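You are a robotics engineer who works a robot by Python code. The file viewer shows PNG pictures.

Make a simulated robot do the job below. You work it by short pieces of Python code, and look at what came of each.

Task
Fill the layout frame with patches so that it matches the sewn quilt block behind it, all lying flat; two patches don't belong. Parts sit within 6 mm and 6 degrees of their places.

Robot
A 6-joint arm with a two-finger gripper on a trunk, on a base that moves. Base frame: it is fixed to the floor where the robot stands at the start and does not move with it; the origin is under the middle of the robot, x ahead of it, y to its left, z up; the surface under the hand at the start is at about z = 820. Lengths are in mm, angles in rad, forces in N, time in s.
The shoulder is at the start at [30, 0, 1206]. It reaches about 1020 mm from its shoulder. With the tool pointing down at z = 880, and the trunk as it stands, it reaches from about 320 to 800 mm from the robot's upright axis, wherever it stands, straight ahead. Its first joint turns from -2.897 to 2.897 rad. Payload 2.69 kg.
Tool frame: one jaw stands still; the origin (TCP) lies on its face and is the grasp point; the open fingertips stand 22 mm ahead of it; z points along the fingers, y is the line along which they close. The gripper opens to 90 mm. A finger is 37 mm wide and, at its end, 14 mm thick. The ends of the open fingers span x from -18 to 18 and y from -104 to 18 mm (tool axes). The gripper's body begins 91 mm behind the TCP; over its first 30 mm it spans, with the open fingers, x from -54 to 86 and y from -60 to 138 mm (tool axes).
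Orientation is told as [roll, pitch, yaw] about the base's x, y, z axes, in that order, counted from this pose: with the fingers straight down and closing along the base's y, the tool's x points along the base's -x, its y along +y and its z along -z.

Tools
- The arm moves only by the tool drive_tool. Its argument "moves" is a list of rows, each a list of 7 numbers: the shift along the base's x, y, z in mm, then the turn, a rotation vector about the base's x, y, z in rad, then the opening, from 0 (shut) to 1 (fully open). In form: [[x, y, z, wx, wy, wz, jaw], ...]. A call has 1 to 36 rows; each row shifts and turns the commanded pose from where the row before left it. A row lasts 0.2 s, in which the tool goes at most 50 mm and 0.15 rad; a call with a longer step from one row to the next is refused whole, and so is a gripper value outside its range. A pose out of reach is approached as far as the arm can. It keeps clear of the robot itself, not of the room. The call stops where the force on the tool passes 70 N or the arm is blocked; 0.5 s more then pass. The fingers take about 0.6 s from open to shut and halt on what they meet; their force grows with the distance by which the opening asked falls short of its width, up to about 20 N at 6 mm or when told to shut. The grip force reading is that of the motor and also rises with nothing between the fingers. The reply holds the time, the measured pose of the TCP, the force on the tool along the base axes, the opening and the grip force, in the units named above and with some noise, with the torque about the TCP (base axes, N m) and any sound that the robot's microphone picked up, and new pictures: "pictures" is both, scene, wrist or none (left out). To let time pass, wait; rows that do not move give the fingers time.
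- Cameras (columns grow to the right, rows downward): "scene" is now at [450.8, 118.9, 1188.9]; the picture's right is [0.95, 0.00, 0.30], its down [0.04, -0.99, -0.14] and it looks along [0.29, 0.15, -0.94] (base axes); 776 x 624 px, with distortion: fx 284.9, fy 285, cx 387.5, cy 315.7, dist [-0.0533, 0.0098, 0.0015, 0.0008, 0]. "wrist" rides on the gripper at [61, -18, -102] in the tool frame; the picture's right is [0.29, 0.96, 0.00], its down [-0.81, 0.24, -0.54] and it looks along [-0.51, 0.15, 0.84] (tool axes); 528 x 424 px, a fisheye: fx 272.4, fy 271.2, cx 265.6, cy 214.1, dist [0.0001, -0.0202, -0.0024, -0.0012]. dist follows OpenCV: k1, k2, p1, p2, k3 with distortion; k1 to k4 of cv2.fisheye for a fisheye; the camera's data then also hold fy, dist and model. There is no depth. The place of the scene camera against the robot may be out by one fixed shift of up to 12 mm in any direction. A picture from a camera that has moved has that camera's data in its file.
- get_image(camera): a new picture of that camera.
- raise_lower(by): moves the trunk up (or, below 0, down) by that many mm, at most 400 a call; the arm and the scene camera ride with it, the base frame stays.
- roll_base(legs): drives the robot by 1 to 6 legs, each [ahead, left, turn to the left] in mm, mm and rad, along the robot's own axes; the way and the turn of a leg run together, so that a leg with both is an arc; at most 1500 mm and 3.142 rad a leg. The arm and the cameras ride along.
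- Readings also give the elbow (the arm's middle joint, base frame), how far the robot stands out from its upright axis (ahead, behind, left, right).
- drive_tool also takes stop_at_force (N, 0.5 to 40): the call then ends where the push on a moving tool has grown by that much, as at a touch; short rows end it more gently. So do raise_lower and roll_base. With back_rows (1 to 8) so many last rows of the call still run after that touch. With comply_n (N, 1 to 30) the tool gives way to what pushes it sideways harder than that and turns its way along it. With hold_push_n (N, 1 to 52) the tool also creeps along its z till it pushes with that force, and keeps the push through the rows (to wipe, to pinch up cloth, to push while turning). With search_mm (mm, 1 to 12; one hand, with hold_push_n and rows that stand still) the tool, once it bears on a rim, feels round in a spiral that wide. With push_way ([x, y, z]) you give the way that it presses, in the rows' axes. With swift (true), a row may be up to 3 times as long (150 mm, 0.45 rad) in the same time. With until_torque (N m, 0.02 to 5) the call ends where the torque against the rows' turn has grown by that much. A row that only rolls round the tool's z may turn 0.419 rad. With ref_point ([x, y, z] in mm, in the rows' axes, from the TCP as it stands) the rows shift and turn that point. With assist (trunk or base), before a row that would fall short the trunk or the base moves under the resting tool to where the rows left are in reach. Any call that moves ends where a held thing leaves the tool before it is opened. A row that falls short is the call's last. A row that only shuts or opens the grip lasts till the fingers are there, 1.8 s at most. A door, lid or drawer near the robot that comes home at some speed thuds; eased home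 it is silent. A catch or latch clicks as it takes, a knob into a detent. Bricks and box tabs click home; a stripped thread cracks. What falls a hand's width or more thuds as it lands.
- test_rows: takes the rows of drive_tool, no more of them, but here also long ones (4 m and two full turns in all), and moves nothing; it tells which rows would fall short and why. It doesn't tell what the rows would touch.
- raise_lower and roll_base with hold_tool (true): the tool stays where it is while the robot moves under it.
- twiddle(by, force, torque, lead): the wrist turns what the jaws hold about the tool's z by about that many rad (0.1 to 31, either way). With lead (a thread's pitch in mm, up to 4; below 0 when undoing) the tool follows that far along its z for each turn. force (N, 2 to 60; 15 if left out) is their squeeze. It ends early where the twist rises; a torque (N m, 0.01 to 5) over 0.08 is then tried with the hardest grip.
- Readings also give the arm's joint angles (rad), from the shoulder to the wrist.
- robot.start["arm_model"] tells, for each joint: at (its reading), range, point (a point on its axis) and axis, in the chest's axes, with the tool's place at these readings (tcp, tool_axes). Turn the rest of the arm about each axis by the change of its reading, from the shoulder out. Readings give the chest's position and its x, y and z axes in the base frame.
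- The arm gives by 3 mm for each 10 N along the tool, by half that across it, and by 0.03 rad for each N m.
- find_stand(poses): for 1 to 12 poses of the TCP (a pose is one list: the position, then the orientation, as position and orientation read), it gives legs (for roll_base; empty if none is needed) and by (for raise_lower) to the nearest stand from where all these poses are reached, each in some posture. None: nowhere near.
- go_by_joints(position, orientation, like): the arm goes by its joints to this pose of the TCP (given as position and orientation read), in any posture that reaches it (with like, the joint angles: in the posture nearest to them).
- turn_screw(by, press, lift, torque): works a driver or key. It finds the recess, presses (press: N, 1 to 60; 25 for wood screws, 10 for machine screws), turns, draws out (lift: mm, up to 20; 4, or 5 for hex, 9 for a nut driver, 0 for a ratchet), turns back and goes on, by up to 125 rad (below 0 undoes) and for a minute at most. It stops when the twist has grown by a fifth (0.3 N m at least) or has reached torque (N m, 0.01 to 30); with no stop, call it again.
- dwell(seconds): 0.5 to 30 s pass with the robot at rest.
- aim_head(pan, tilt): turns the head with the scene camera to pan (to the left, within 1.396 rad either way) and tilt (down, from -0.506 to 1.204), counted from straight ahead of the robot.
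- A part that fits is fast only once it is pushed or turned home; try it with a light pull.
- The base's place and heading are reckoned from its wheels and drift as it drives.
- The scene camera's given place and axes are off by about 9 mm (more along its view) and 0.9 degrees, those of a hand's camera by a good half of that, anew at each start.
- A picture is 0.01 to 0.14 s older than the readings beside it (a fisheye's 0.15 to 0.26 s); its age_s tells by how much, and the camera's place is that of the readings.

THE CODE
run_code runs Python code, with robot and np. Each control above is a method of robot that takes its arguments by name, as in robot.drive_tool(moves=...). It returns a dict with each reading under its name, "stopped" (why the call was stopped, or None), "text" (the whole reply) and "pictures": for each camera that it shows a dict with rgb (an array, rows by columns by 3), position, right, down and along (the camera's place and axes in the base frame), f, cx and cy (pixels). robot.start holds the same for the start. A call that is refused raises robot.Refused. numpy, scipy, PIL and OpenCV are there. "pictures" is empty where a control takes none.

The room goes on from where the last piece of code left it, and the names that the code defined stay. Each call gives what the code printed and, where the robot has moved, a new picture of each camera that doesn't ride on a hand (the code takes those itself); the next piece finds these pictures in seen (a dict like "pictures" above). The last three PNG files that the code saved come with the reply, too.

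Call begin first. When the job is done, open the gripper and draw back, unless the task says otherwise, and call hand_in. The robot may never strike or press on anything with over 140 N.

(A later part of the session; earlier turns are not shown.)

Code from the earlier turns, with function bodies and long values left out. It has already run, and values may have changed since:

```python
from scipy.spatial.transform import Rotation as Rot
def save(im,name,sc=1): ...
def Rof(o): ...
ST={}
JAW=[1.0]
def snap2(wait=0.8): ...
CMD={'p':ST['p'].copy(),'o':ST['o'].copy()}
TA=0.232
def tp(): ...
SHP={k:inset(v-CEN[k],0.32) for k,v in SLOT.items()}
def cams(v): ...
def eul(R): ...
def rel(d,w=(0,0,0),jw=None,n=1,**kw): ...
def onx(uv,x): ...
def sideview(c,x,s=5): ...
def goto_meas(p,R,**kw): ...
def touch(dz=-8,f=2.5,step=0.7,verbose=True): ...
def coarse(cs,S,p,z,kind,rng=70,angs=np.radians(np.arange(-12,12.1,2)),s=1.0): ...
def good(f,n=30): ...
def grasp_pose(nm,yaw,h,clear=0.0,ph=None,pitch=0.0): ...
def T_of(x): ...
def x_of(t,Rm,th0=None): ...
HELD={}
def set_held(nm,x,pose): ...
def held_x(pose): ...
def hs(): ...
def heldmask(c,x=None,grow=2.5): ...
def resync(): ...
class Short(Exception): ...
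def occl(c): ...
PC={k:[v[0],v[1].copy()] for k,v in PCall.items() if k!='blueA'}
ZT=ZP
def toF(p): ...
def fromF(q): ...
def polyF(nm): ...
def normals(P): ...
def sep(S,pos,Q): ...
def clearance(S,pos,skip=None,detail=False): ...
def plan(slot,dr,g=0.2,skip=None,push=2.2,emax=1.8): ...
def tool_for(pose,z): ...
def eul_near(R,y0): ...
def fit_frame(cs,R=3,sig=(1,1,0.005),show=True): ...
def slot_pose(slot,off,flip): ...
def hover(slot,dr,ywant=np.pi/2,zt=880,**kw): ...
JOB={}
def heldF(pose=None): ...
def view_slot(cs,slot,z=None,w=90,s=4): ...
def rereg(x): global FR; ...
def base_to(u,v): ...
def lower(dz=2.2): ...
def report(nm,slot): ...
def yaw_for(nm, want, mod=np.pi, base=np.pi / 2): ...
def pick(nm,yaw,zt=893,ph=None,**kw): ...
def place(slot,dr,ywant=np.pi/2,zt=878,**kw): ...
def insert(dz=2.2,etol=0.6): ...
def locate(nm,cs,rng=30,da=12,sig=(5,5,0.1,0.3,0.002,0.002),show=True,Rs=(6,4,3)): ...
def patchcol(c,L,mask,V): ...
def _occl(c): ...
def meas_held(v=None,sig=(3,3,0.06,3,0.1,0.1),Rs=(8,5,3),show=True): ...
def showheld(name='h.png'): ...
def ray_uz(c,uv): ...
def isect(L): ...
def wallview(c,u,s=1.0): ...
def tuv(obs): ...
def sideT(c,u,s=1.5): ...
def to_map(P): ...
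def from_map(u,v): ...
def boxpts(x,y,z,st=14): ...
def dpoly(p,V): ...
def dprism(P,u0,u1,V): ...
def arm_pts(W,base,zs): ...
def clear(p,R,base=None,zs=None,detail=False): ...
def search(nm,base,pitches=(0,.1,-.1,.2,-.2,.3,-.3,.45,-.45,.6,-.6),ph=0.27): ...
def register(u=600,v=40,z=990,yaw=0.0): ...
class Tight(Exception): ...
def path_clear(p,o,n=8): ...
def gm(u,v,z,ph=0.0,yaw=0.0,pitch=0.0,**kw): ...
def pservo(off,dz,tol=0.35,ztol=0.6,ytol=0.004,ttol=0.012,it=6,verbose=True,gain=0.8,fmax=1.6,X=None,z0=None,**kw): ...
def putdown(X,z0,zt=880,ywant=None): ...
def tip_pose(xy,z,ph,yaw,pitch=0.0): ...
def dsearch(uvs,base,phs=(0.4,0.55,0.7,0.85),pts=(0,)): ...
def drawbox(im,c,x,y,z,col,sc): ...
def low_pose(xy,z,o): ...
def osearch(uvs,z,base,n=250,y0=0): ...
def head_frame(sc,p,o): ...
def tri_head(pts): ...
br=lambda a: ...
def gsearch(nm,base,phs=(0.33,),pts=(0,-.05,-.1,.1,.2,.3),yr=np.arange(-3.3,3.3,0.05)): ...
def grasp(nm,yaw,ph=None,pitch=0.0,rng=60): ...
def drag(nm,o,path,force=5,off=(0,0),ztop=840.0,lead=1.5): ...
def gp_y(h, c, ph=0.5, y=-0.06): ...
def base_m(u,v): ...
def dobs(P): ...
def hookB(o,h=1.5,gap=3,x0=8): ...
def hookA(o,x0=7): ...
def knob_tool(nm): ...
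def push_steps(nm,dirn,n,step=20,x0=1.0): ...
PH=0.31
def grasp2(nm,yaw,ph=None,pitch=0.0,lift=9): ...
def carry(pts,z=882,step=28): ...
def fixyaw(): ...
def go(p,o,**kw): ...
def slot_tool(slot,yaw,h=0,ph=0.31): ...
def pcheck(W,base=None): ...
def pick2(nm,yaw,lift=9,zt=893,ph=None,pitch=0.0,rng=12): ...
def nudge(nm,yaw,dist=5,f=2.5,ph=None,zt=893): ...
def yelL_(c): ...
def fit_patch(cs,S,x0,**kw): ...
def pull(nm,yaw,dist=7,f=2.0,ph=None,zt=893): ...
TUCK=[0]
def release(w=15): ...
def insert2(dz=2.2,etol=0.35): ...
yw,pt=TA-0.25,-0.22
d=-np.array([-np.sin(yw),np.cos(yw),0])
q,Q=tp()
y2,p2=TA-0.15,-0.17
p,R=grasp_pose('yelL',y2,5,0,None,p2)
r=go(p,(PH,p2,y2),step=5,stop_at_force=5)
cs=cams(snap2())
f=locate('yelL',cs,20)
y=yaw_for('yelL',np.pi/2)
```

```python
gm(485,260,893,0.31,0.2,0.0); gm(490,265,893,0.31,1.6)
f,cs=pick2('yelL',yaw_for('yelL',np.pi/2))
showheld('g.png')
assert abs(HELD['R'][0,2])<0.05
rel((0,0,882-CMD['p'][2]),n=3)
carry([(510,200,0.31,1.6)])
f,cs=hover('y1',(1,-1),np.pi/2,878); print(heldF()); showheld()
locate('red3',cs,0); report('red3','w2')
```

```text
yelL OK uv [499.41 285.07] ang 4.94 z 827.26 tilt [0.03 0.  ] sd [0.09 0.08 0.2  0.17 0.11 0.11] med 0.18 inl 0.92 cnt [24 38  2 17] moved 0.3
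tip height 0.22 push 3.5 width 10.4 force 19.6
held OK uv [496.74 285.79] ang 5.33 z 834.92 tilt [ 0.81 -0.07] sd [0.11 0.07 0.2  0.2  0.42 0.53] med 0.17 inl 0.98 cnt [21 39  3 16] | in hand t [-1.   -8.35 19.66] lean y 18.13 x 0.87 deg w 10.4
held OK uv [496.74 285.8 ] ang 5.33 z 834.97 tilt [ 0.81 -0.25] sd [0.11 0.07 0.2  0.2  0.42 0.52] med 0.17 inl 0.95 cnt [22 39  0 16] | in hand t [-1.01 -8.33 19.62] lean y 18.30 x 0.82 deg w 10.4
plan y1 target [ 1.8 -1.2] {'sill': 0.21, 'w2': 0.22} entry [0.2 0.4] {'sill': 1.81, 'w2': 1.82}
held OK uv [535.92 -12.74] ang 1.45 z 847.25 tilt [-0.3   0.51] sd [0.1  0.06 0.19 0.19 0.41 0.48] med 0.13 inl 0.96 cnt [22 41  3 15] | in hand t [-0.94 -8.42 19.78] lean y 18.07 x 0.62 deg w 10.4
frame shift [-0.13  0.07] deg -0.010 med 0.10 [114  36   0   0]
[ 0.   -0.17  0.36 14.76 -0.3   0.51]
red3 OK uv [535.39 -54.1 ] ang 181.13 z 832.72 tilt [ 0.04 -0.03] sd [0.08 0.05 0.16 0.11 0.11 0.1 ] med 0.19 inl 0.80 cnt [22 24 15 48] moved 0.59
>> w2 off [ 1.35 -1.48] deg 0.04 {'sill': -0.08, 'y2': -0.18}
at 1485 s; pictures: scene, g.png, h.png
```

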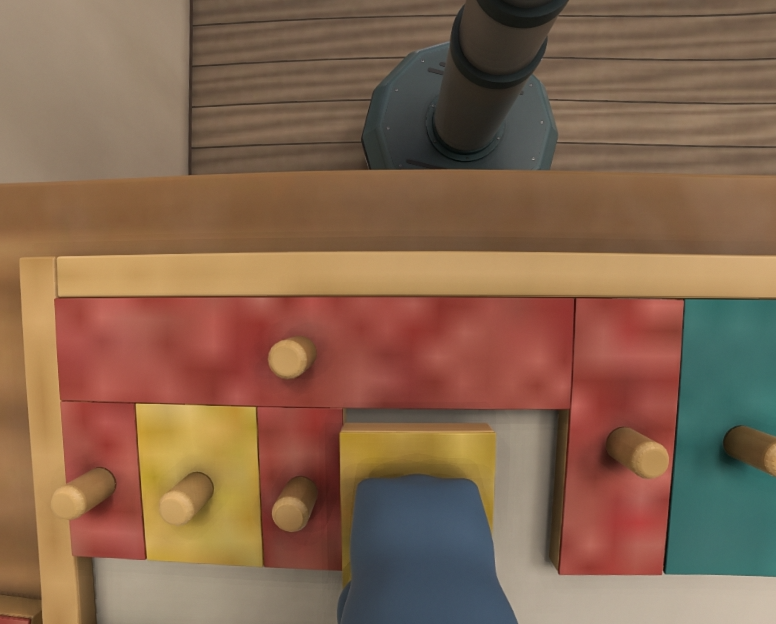

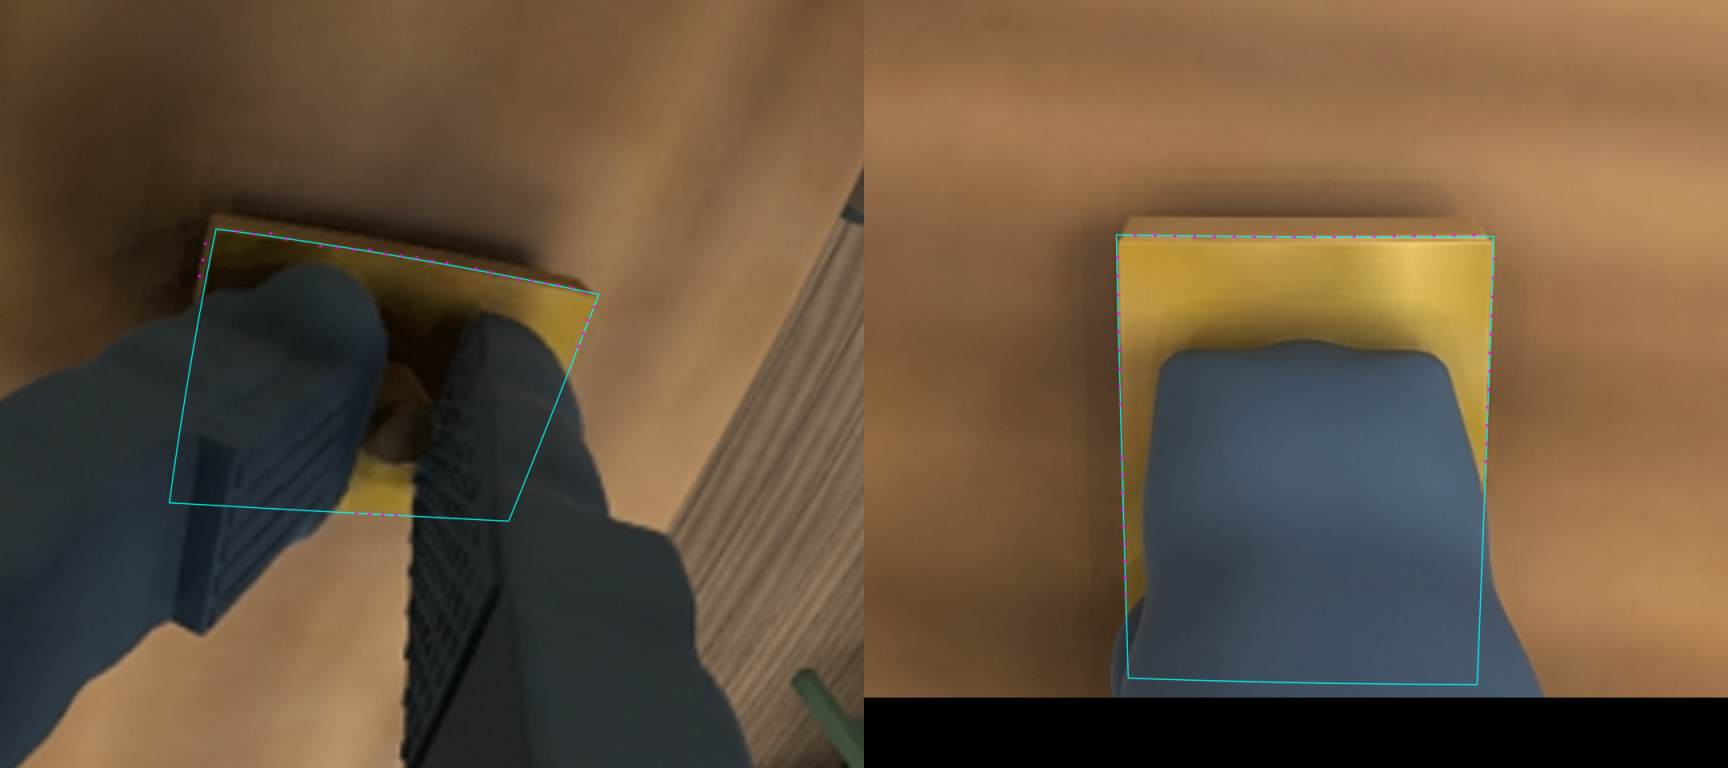

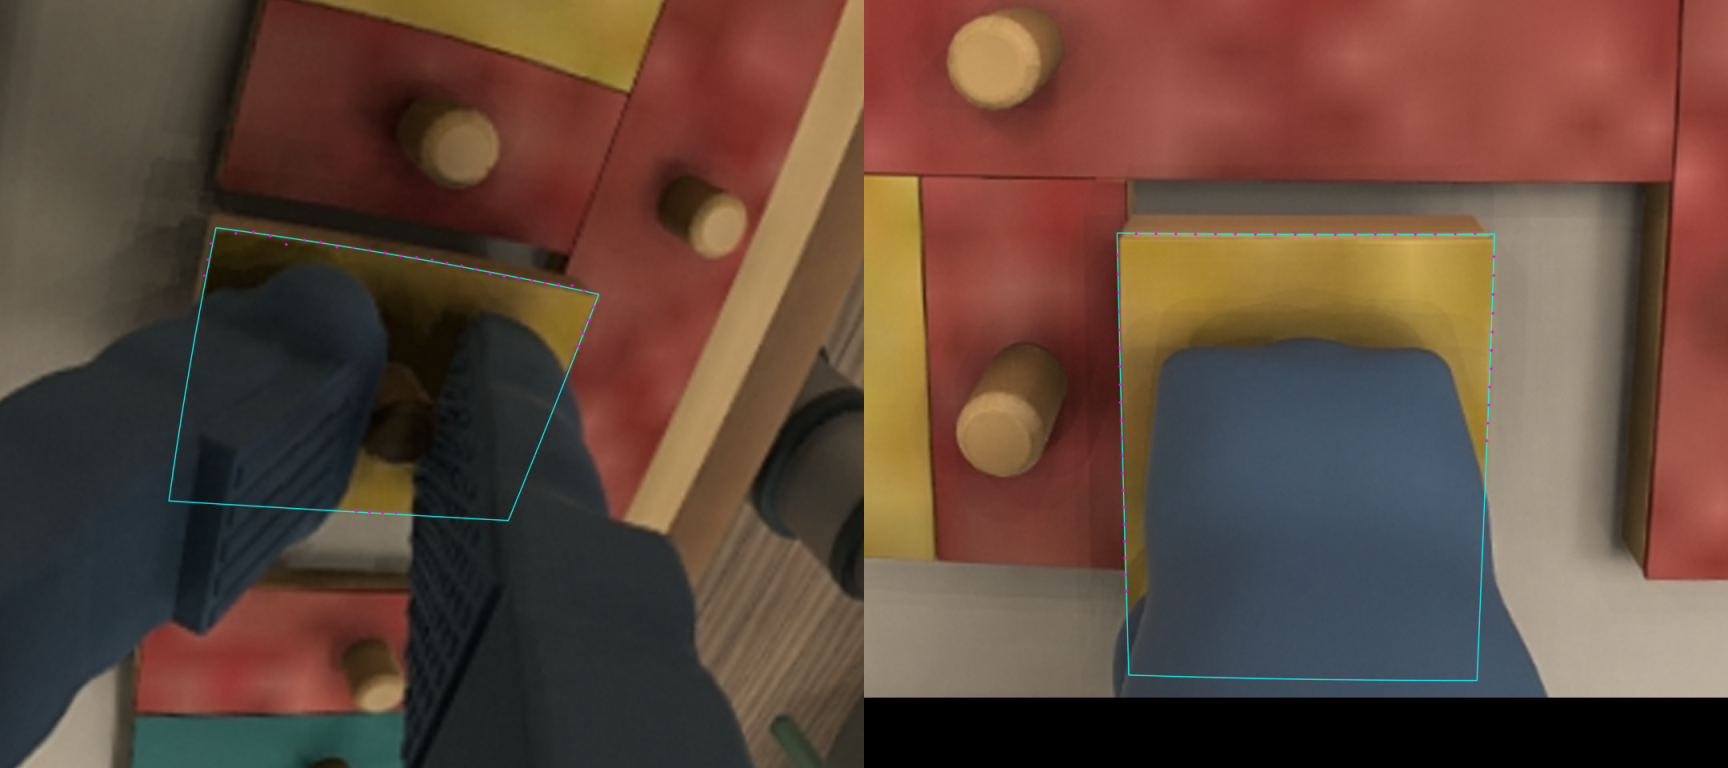

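```python
TUCK[0]=5.5
JOB['e']=np.array([-1.0,1.0]); JOB['t']=np.array([2.0,-1.2])
f,cs=insert()
for nm,sl in [('red3','w2'),('yelL','y1'),('redF2','doorR')]: locate(nm,cs,0); report(nm,sl)
save(view_slot(cs,'y1'),'a.png')
```

```text
entry [-0.54  0.46  0.15 10.47 -0.11 -0.08]
down  [-0.5   1.46  0.15  2.96 -0.11 -0.07]
home  True [ 1.74 -1.48  0.15  2.07 -0.11 -0.07] [-0.25, -0.27, -0.02]
open 15.4 [0.44, 0.2, 0.23] [ 2.02 -1.54  0.15  1.81 -0.1  -0.01]
STOPPED stopped in row 9: the force on the tool changed by as much as was asked; the commanded pose now lies on the row's line, as far along as the tool got
tuck True [1.06, 0.58, 0.15] [-4.45 -0.87  0.84]
yelL OK uv [535.04 -14.86] ang 1.17 z 832.33 tilt [-0.32  0.47] sd [0.14 0.09 0.31 0.39 0.59 0.93] med 0.22 inl 0.90 cnt [24 38  2 16] moved 0.54
frame shift [-0.14  0.  ] deg -0.009 med 0.06 [118  40   0   0]
>> y1 off [ 2.11 -1.09] deg 0.09 {'sill': 0.3, 'w2': -0.14}
red3 OK uv [535.55 -54.35] ang 180.90 z 832.73 tilt [-0.01 -0.01] sd [0.11 0.06 0.19 0.14 0.11 0.11] med 0.31 inl 0.94 cnt [22 37 10 48] moved 0.3
>> w2 off [ 1.6  -1.32] deg -0.18 {'sill': 0.03, 'y2': -0.31, 'y1': -0.01}
yelL OK uv [535.06 -14.89] ang 1.12 z 832.51 tilt [-0.01  0.01] sd [0.11 0.08 0.22 0.18 0.11 0.11] med 0.24 inl 0.89 cnt [24 38  0 16] moved 0.04
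>> y1 off [ 2.14 -1.06] deg 0.03 {'sill': 0.35, 'w2': -0.01}
redF2 OK uv [514.3   61.93] ang 0.62 z 832.33 tilt [-0.04 -0.04] sd [0.09 0.14 0.13 0.17 0.11 0.1 ] med 0.10 inl 0.99 cnt [15 49 15 61] moved 0.36
>> doorR off [ 0.94 -0.37] deg -0.47 {'B': 0.29, 'sill': 0.23, 'door': -0.41}
at 1500 s; pictures: scene, a.png
```

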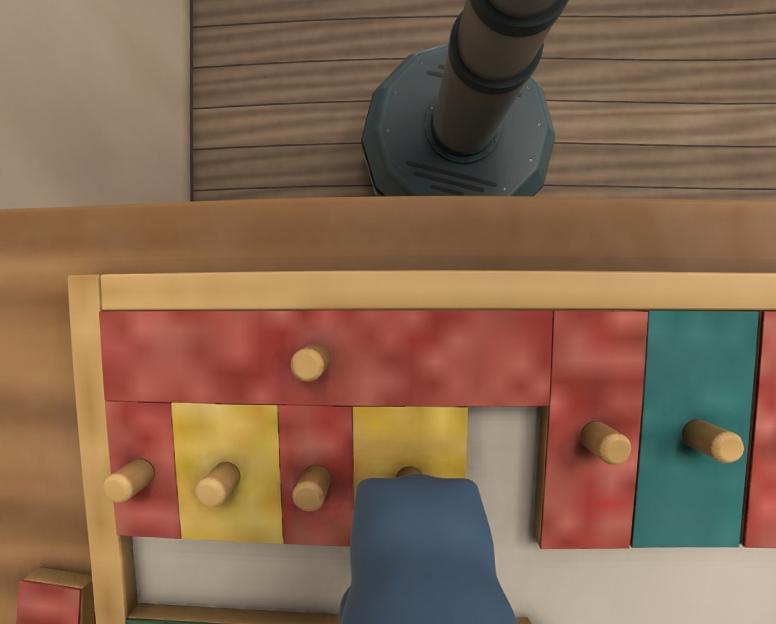

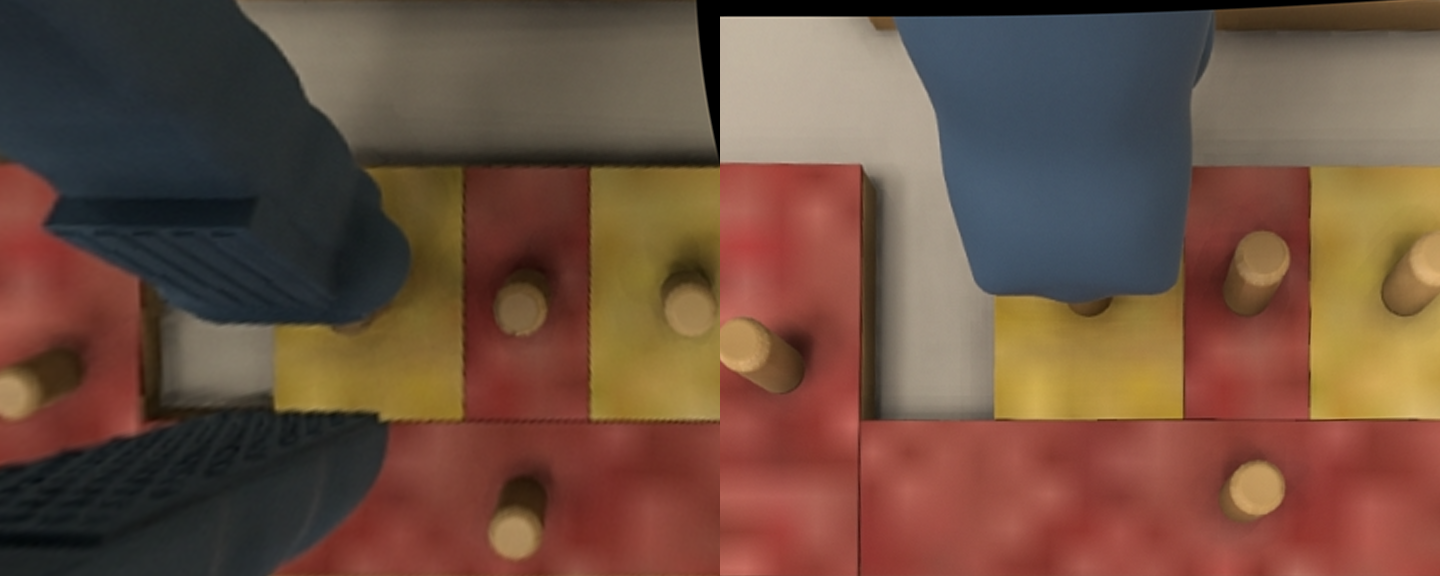

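```python
cs=pull('redF2',yaw_for('redF2',0,base=0),dist=8)
for nm,sl in [('redF1','doorL'),('teal','door'),('redF2','doorR')]: locate(nm,cs,0); report(nm,sl)
```

```text
STOPPED stopped in row 10: the force on the tool changed by as much as was asked; the commanded pose now lies on the row's line, as far along as the tool got
pull True [0.1, -1.34, 0.32] [-0.78  5.28  0.42]
redF2 OK uv [513.89  64.84] ang 1.05 z 832.65 tilt [ 0.13 -0.01] sd [0.11 0.05 0.1  0.1  0.28 0.2 ] med 0.12 inl 0.92 cnt [17 33 19 80] moved 2.94
frame shift [0.01 0.08] deg 0.008 med 0.08 [107   0   0  86]
>> doorR off [-1.97 -0.72] deg -0.04 {'B': 0.09, 'sill': 3.05, 'door': -3.06}
redF1 OK uv [512.05 151.6 ] ang 181.10 z 832.72 tilt [-0.03 -0.06] sd [0.09 0.05 0.08 0.1  0.11 0.1 ] med 0.19 inl 0.98 cnt [15 72 27 68] moved 0.66
>> doorL off [-0.76 -0.91] deg 0.02 {'L': 0.1, 'B': -0.09, 'door': 2.95}
teal OK uv [513.1  108.22] ang 1.09 z 832.67 tilt [ 0.03 -0.02] sd [0.08 0.04 0.07 0.08 0.1  0.1 ] med 0.12 inl 0.96 cnt [28 80 21 67] moved 3.03
>> door off [-1.36 -0.68] deg 0.01 {'B': 0.13, 'doorR': -0.01, 'doorL': 0.02}
redF2 OK uv [513.89  64.84] ang 1.05 z 832.67 tilt [0.02 0.  ] sd [0.09 0.05 0.09 0.09 0.11 0.1 ] med 0.12 inl 0.94 cnt [20 32 18 80] moved 0.0
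>> doorR off [-1.98 -0.72] deg -0.03 {'B': 0.09, 'sill': 3.05, 'door': -0.01}
at 1515 s; pictures: scene
```

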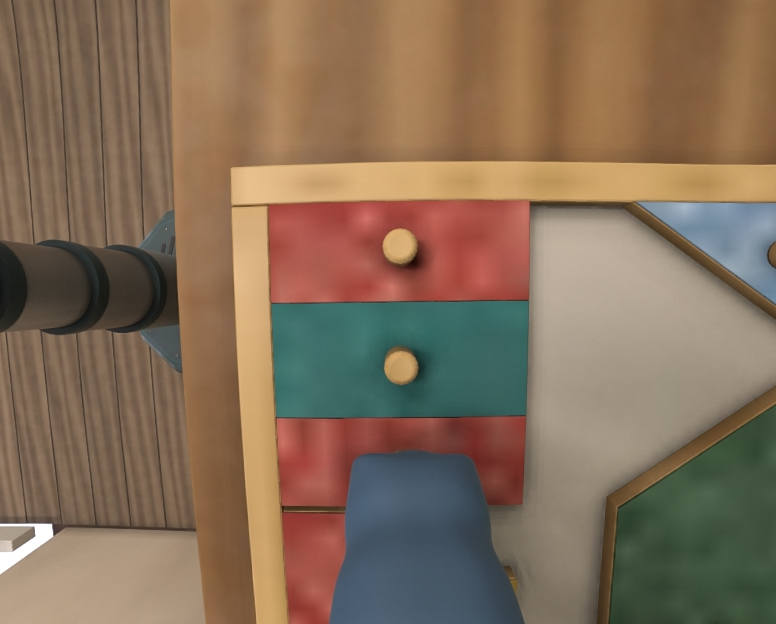

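```python
rel((0,0,60)); gm(500,150,990,0,0)
base_m(120,-50)
cs=register(600,-30,1000,0)
gm(600,-280,1000,0,0.0); cs=cams(snap2())
for nm in ['redR','ctri','crect','long1','greenX']: locate(nm,cs,12)
gm(600,-240,1000,0,1.57); cs=cams(snap2())
for nm in ['redR','ctri','crect','long1','greenX']: locate(nm,cs,12)
save(cs[0]['rgb'],'w.png',2)
print(SHP['gable'])
```

```text
stopped None; time 1519.7; position [617.1, 88.6, 989.6]; orientation [0.002, 0.0, 0.234]; ft_force [0.5, 0.0, -0.1]; grip_width 15.6; grasp_force 0.0; 
base [126.2 -56. ] 0.002
frame shift [2.   1.29] deg -0.078 med 0.06 [123 128  80   0]
redR OK uv [ 635.39 -196.12] ang -6.09 z 827.32 tilt [ 0. -0.] sd [0.12 0.09 0.25 0.24 0.11 0.11] med 0.07 inl 1.00 cnt [22 42 17 45] moved 0.22
ctri OK uv [ 620.67 -302.69] ang -87.31 z 827.28 tilt [-0.03 -0.01] sd [0.09 0.08 0.09 0.17 0.11 0.11] med 0.08 inl 1.00 cnt [100  90  65] moved 0.33
crect OK uv [ 483.27 -329.22] ang 1.09 z 827.59 tilt [ 0.01 -0.01] sd [0.11 0.16 0.13 0.2  0.1  0.11] med 0.13 inl 1.00 cnt [50 15 97 27] moved 0.38
long1 OK uv [ 828.64 -141.12] ang -3.44 z 827.59 tilt [-0.   -0.06] sd [0.35 0.23 0.22 0.3  0.11 0.11] med 0.13 inl 1.00 cnt [58 15 34  0] moved 0.51
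greenX OK uv [ 748.12 -236.32] ang -5.64 z 827.44 tilt [0.   0.02] sd [0.24 0.12 0.33 0.27 0.11 0.11] med 0.16 inl 0.99 cnt [18 40 25 24] moved 0.32
redR OK uv [ 635.5  -196.23] ang -6.06 z 827.34 tilt [-0.   -0.01] sd [0.15 0.13 0.3  0.25 0.11 0.11] med 0.07 inl 1.00 cnt [22 45 17 24] moved 0.16
ctri OK uv [ 620.72 -302.72] ang -87.31 z 827.39 tilt [ 0.   -0.02] sd [0.09 0.06 0.08 0.18 0.11 0.11] med 0.08 inl 1.00 cnt [100  89  88] moved 0.06
crect OK uv [ 483.3  -329.38] ang 1.09 z 827.26 tilt [-0.02  0.  ] sd [0.07 0.12 0.09 0.19 0.11 0.11] med 0.08 inl 1.00 cnt [100  30 100  30] moved 0.17
long1 OK uv [ 829.   -141.28] ang -3.47 z 827.28 tilt [-0.04 -0.07] sd [0.22 0.28 0.16 0.24 0.1  0.11] med 0.10 inl 1.00 cnt [103  15  83  14] moved 0.39
greenX OK uv [ 748.14 -236.66] ang -5.63 z 827.45 tilt [0.02 0.  ] sd [0.21 0.13 0.31 0.26 0.11 0.11] med 0.18 inl 1.00 cnt [36 48 19 45] moved 0.35
[[-63.40207453 -31.68      ]
 [ 63.40207453 -31.68      ]
 [ -0.          63.4231118 ]]
at 1528 s; pictures: scene, w.png
```

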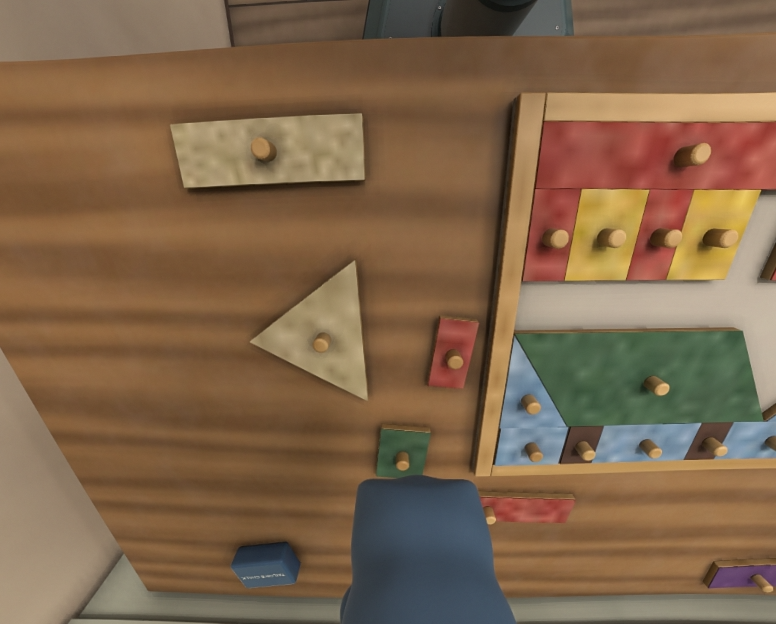

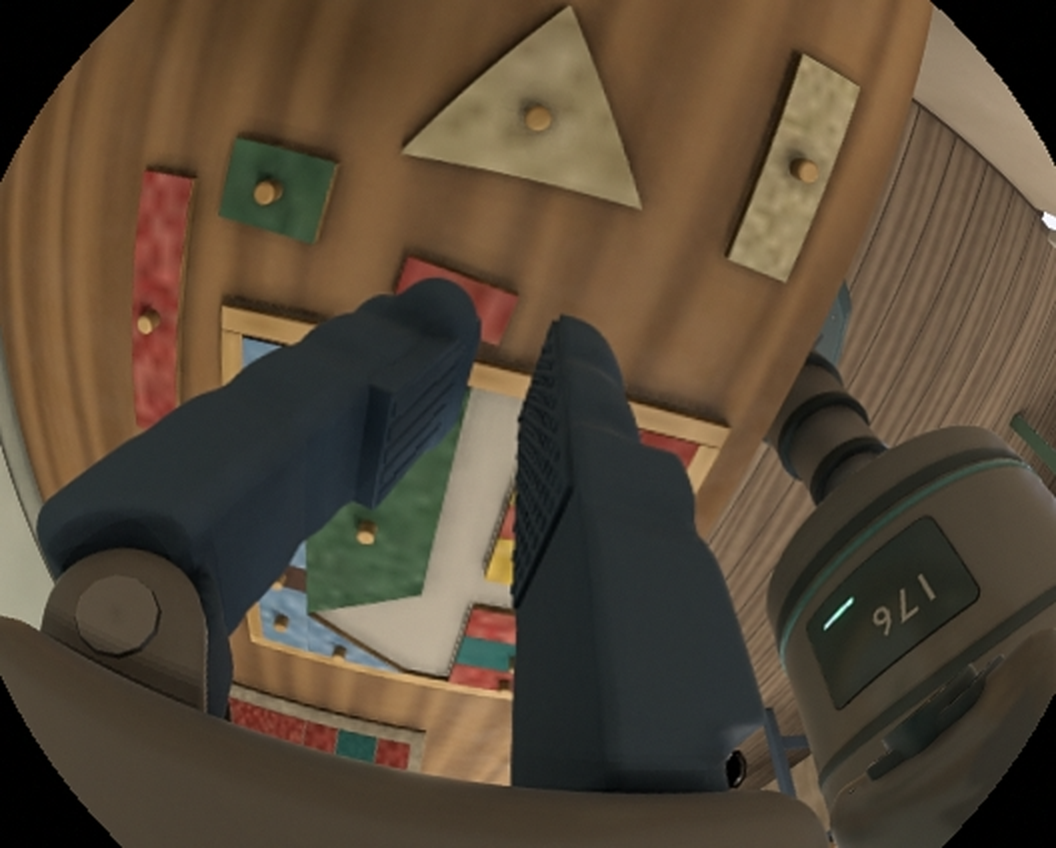

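```python
gm(630,-200,893,0.31,1.5)
f,cs=pick2('redR',yaw_for('redR',np.pi/2))
showheld('g.png')
rel((0,0,882-CMD['p'][2]),n=3)
f,cs=hover('w1',(0,-1),np.pi/2,878); print(heldF()); showheld()
for nm,sl in [('yelL','y1'),('redF2','doorR')]: locate(nm,cs,0); report(nm,sl)
```

```text
redR OK uv [ 635.54 -196.29] ang -6.26 z 827.34 tilt [ 0. -0.] sd [0.1  0.08 0.23 0.19 0.11 0.11] med 0.07 inl 0.99 cnt [14 36  5 18] moved 0.07
tip height 0.24 push 2.6 width 10.2 force 20.1
held OK uv [ 632.78 -196.24] ang -3.26 z 835.99 tilt [-0.26 -1.41] sd [0.17 0.19 0.5  0.31 0.95 0.79] med 0.08 inl 1.00 cnt [23 22  0 11] | in hand t [-0.39 -8.68 19.11] lean y 19.13 x -0.57 deg w 10.2
held OK uv [ 632.75 -196.24] ang -3.26 z 835.88 tilt [-0.41 -1.35] sd [0.17 0.19 0.5  0.31 0.95 0.79] med 0.09 inl 1.00 cnt [23 22  0 11] | in hand t [-0.39 -8.66 19.13] lean y 19.05 x -0.73 deg w 10.2
plan w1 target [-0.  -1.2] {'sill': 0.22, 'doorR': 2.59, 'y1': 2.76} entry [-0.   0.4] {'sill': 1.82, 'doorR': 2.59, 'y1': 2.76}
held OK uv [538.49  25.57] ang 0.77 z 846.08 tilt [-0.19 -0.36] sd [0.19 0.19 0.5  0.32 0.98 0.86] med 0.13 inl 0.94 cnt [23 19  0  5] | in hand t [-0.44 -8.81 19.2 ] lean y 19.38 x -0.70 deg w 10.2
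frame shift [-0.    0.22] deg 0.020 med 0.12 [114   0   0   0]
[-0.15  1.82 -0.24 13.59 -0.19 -0.36]
yelL OK uv [536.41 -16.81] ang 1.02 z 832.71 tilt [0.   0.05] sd [0.07 0.06 0.15 0.09 0.11 0.1 ] med 0.26 inl 0.87 cnt [36 48 24 25] moved 0.08
>> y1 off [ 2.19 -1.  ] deg 0.01 {'sill': 0.41, 'w2': -0.05}
redF2 OK uv [515.68  62.9 ] ang 1.02 z 832.34 tilt [-0.04 -0.01] sd [0.07 0.09 0.11 0.13 0.11 0.1 ] med 0.11 inl 0.95 cnt [20 25 10 51] moved 0.41
>> doorR off [-1.88 -0.32] deg 0.01 {'B': 0.5, 'sill': 2.94, 'door': 0.12}
at 1552 s; pictures: scene, g.png, h.png
```

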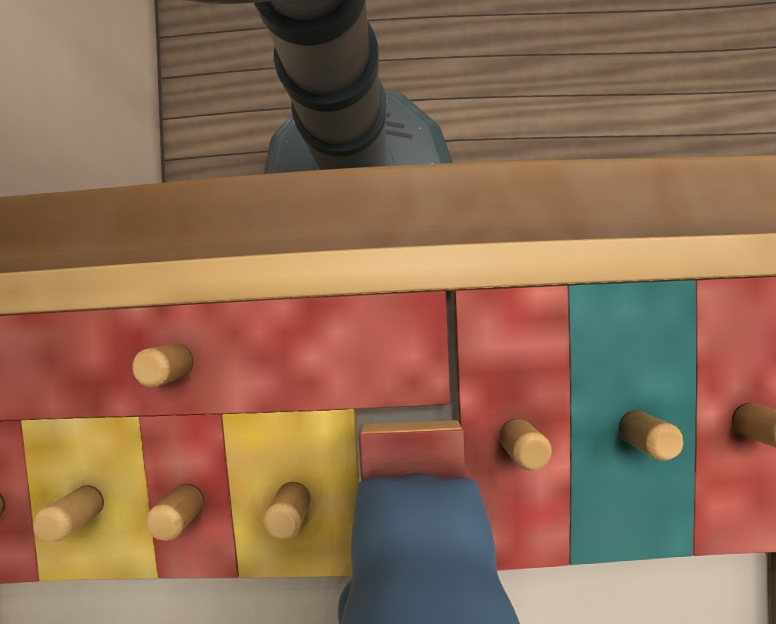

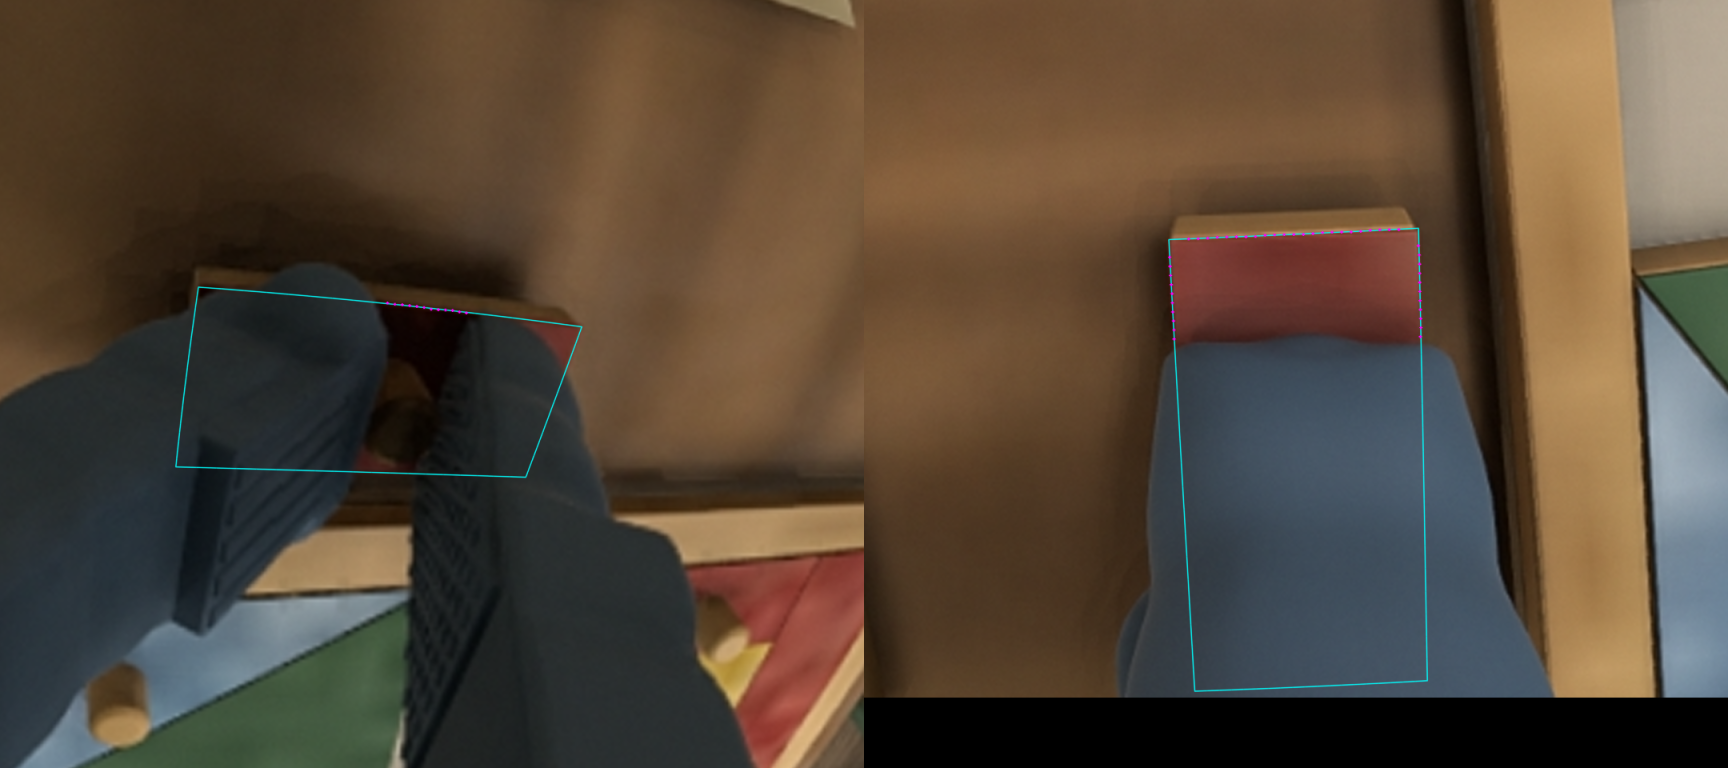

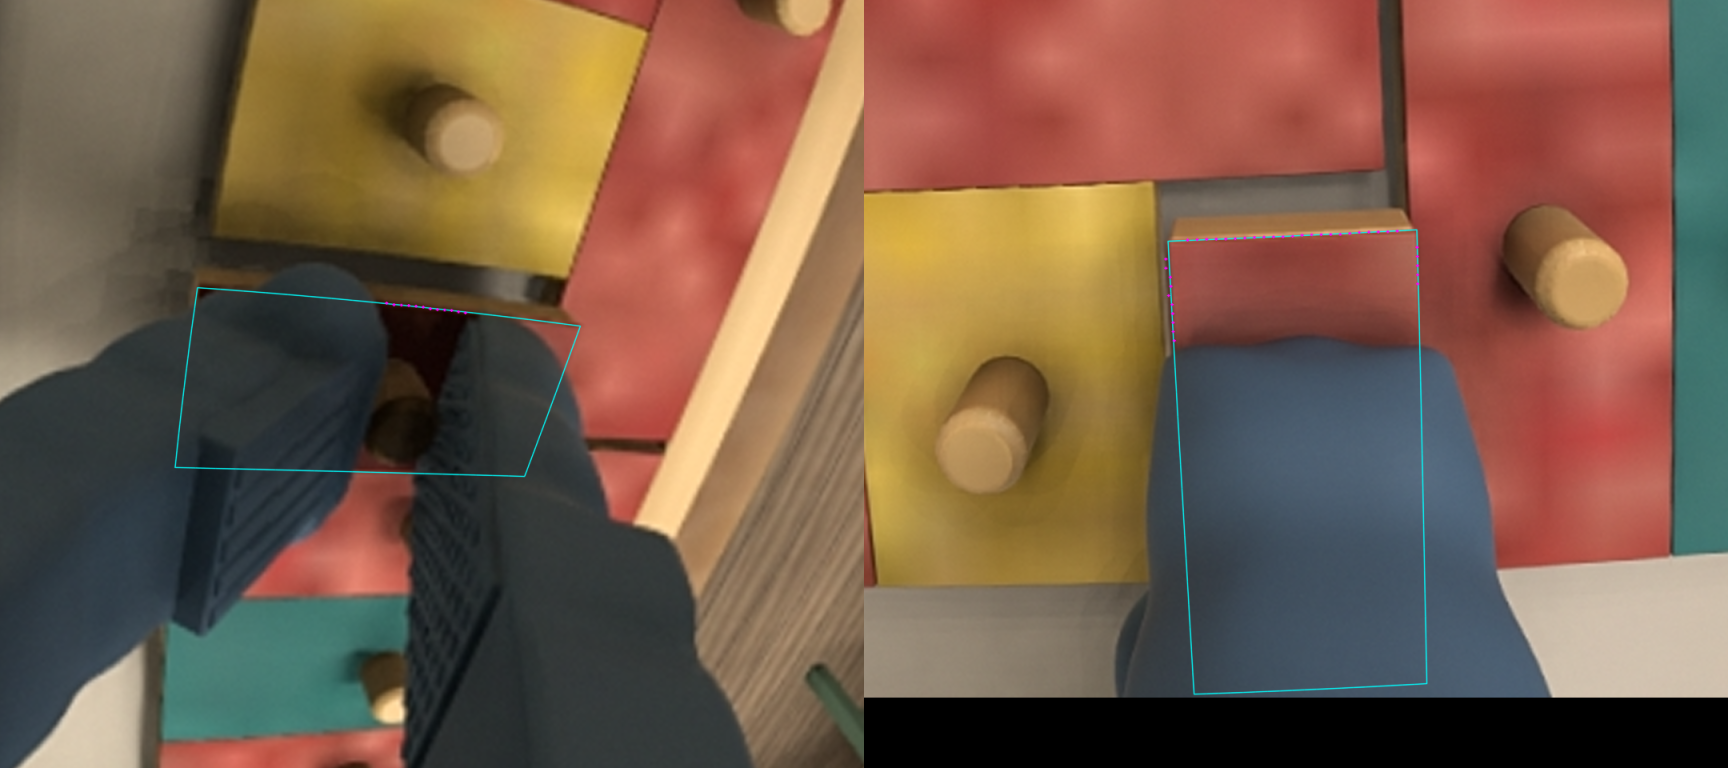

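```python
JOB['e']=np.array([0.2,1.2]); JOB['t']=np.array([0.6,-1.2])
f,cs=insert()
save(view_slot(cs,'w1'),'a.png')
```

```text
entry [-0.08  0.88  0.22 10.55  0.11 -0.04]
down  [-0.67 -0.32  0.23  2.15  0.09 -0.04]
home  True [ 0.34 -1.14  0.16  1.9  -0.12  0.06] [2.1, -0.03, -0.22]
open 15.6 [0.18, 0.27, 0.03] [ 0.63 -1.22  0.15  1.63 -0.17  0.13]
STOPPED stopped in row 9: the force on the tool changed by as much as was asked; the commanded pose now lies on the row's line, as far along as the tool got
tuck True [1.45, 0.6, 0.08] [-4.06 -0.68  0.93]
redR OK uv [535.26  24.83] ang 1.21 z 832.50 tilt [-0.77 -0.06] sd [0.18 0.13 0.41 0.44 0.88 1.1 ] med 0.15 inl 0.97 cnt [12 27  3 17] moved 0.34
frame shift [-0.    0.14] deg 0.017 med 0.10 [127   0   0   0]
>> w1 off [ 0.53 -1.42] deg 0.20 {'sill': -0.05, 'doorR': 2.95, 'y1': 2.19}
at 1572 s; pictures: scene, a.png
```

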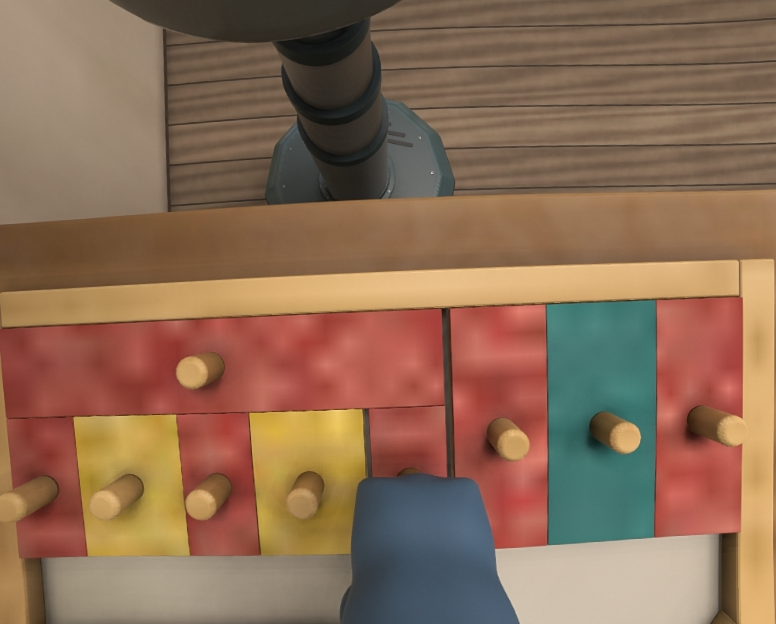

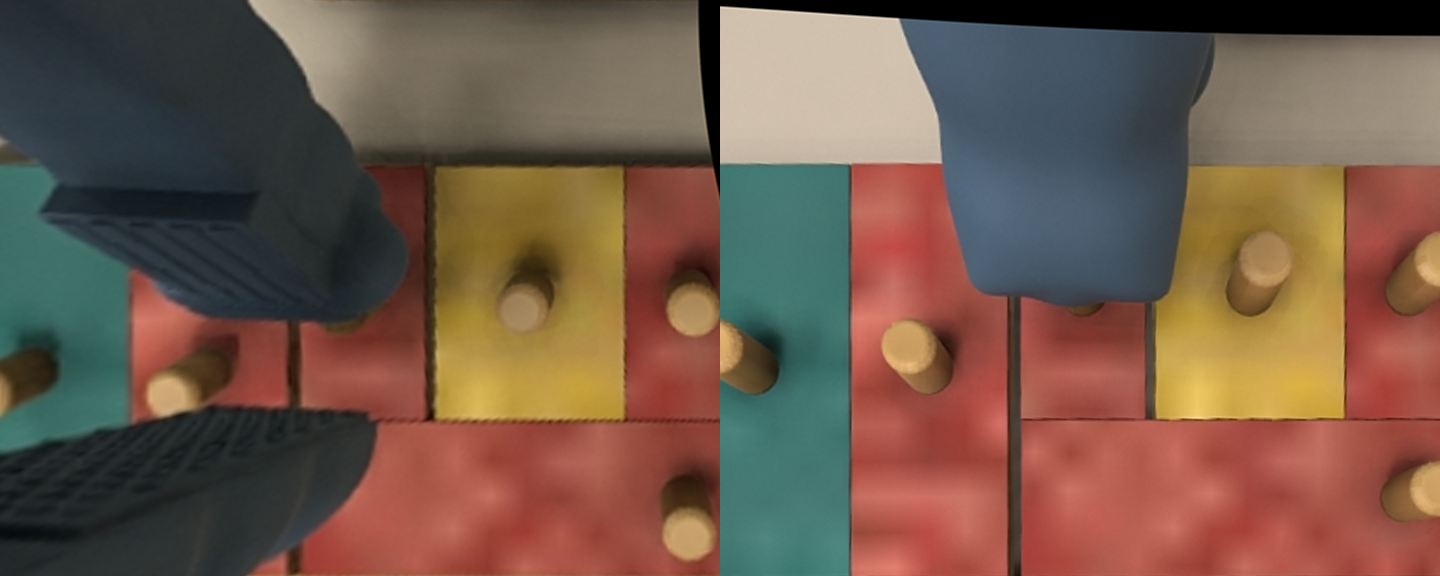

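```python
TUCK[0]=0
rel((0,0,893-CMD['p'][2]))
gm(600,-200,893,0.31,0.5)
f,cs=pick2('ctri',yaw_for('ctri',0,base=np.pi/2))
showheld('g.png')
rel((0,0,882-CMD['p'][2]),n=3)
carry([(620,-100,0.31,0.7),(630,50,0.31,1.5)])
f,cs=hover('gable',(0,1),np.pi/2,878); print(heldF()); showheld()
for nm,sl in [('triF','triL'),('roof','roof')]: locate(nm,cs,0); report(nm,sl)
```

```text
ctri OK uv [ 620.75 -302.77] ang -87.31 z 827.53 tilt [ 0.01 -0.02] sd [0.07 0.05 0.07 0.1  0.1  0.09] med 0.10 inl 1.00 cnt [73 70 38] moved 0.06
tip height 0.27 push 6.0 width 10.4 force 18.1
held OK uv [ 621.7  -300.27] ang -85.21 z 834.96 tilt [-0.18 -0.27] sd [0.09 0.06 0.08 0.08 0.2  0.12] med 0.19 inl 0.98 cnt [67 71 36] | in hand t [-0.37 -8.7  19.39] lean y 17.77 x 0.14 deg w 10.4
held OK uv [ 621.72 -300.28] ang -85.21 z 834.85 tilt [-0.24 -0.27] sd [0.09 0.06 0.08 0.08 0.2  0.12] med 0.18 inl 0.98 cnt [68 71 36] | in hand t [-0.39 -8.71 19.4 ] lean y 17.82 x 0.13 deg w 10.4
plan gable target [-0.   1.6] {'L': 1.15, 'sky1': 0.21, 'triL': 1.18, 'roof': 1.51} entry [ 0.7 -0. ] {'L': 1.85, 'sky1': 1.8, 'triL': 2.65, 'roof': 1.82}
held OK uv [639.09 107.27] ang 0.91 z 847.13 tilt [-0.24 -0.96] sd [0.07 0.09 0.09 0.09 0.11 0.2 ] med 0.10 inl 0.95 cnt [65 52 34] | in hand t [-0.8  -8.88 19.44] lean y 18.34 x -0.26 deg w 10.4
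frame shift [0.17 0.07] deg 0.036 med 0.08 [ 0  0 25 86]
[-0.07 -0.15 -0.1  14.64 -0.24 -0.96]
triF BAD uv [669.95 153.08] ang 3.10 z 832.51 tilt [0. 0.] sd [0.61 0.69 0.65 0.3  0.11 0.11] med 0.18 inl 1.00 cnt [2 2 4] moved 2.85
>> triL off [-0.72  1.6 ] deg 0.05 {'L': 0.13, 'sky1': -0.08, 'roof': 2.9}
roof OK uv [658.84 -21.76] ang 0.94 z 832.36 tilt [ 0.01 -0.03] sd [0.09 0.15 0.08 0.16 0.11 0.11] med 0.13 inl 1.00 cnt [51  0 30 26] moved 0.11
>> roof off [1.29 1.33] deg -0.06 {'R': -0.09, 'sky1': 0.07, 'ch1': 0.07, 'sky2': -0.48, 'triL': 2.82, 'ch2': 0.19, 'sky3': 0.19, 'triR': 0.14}
at 1607 s; pictures: scene, g.png, h.png
```

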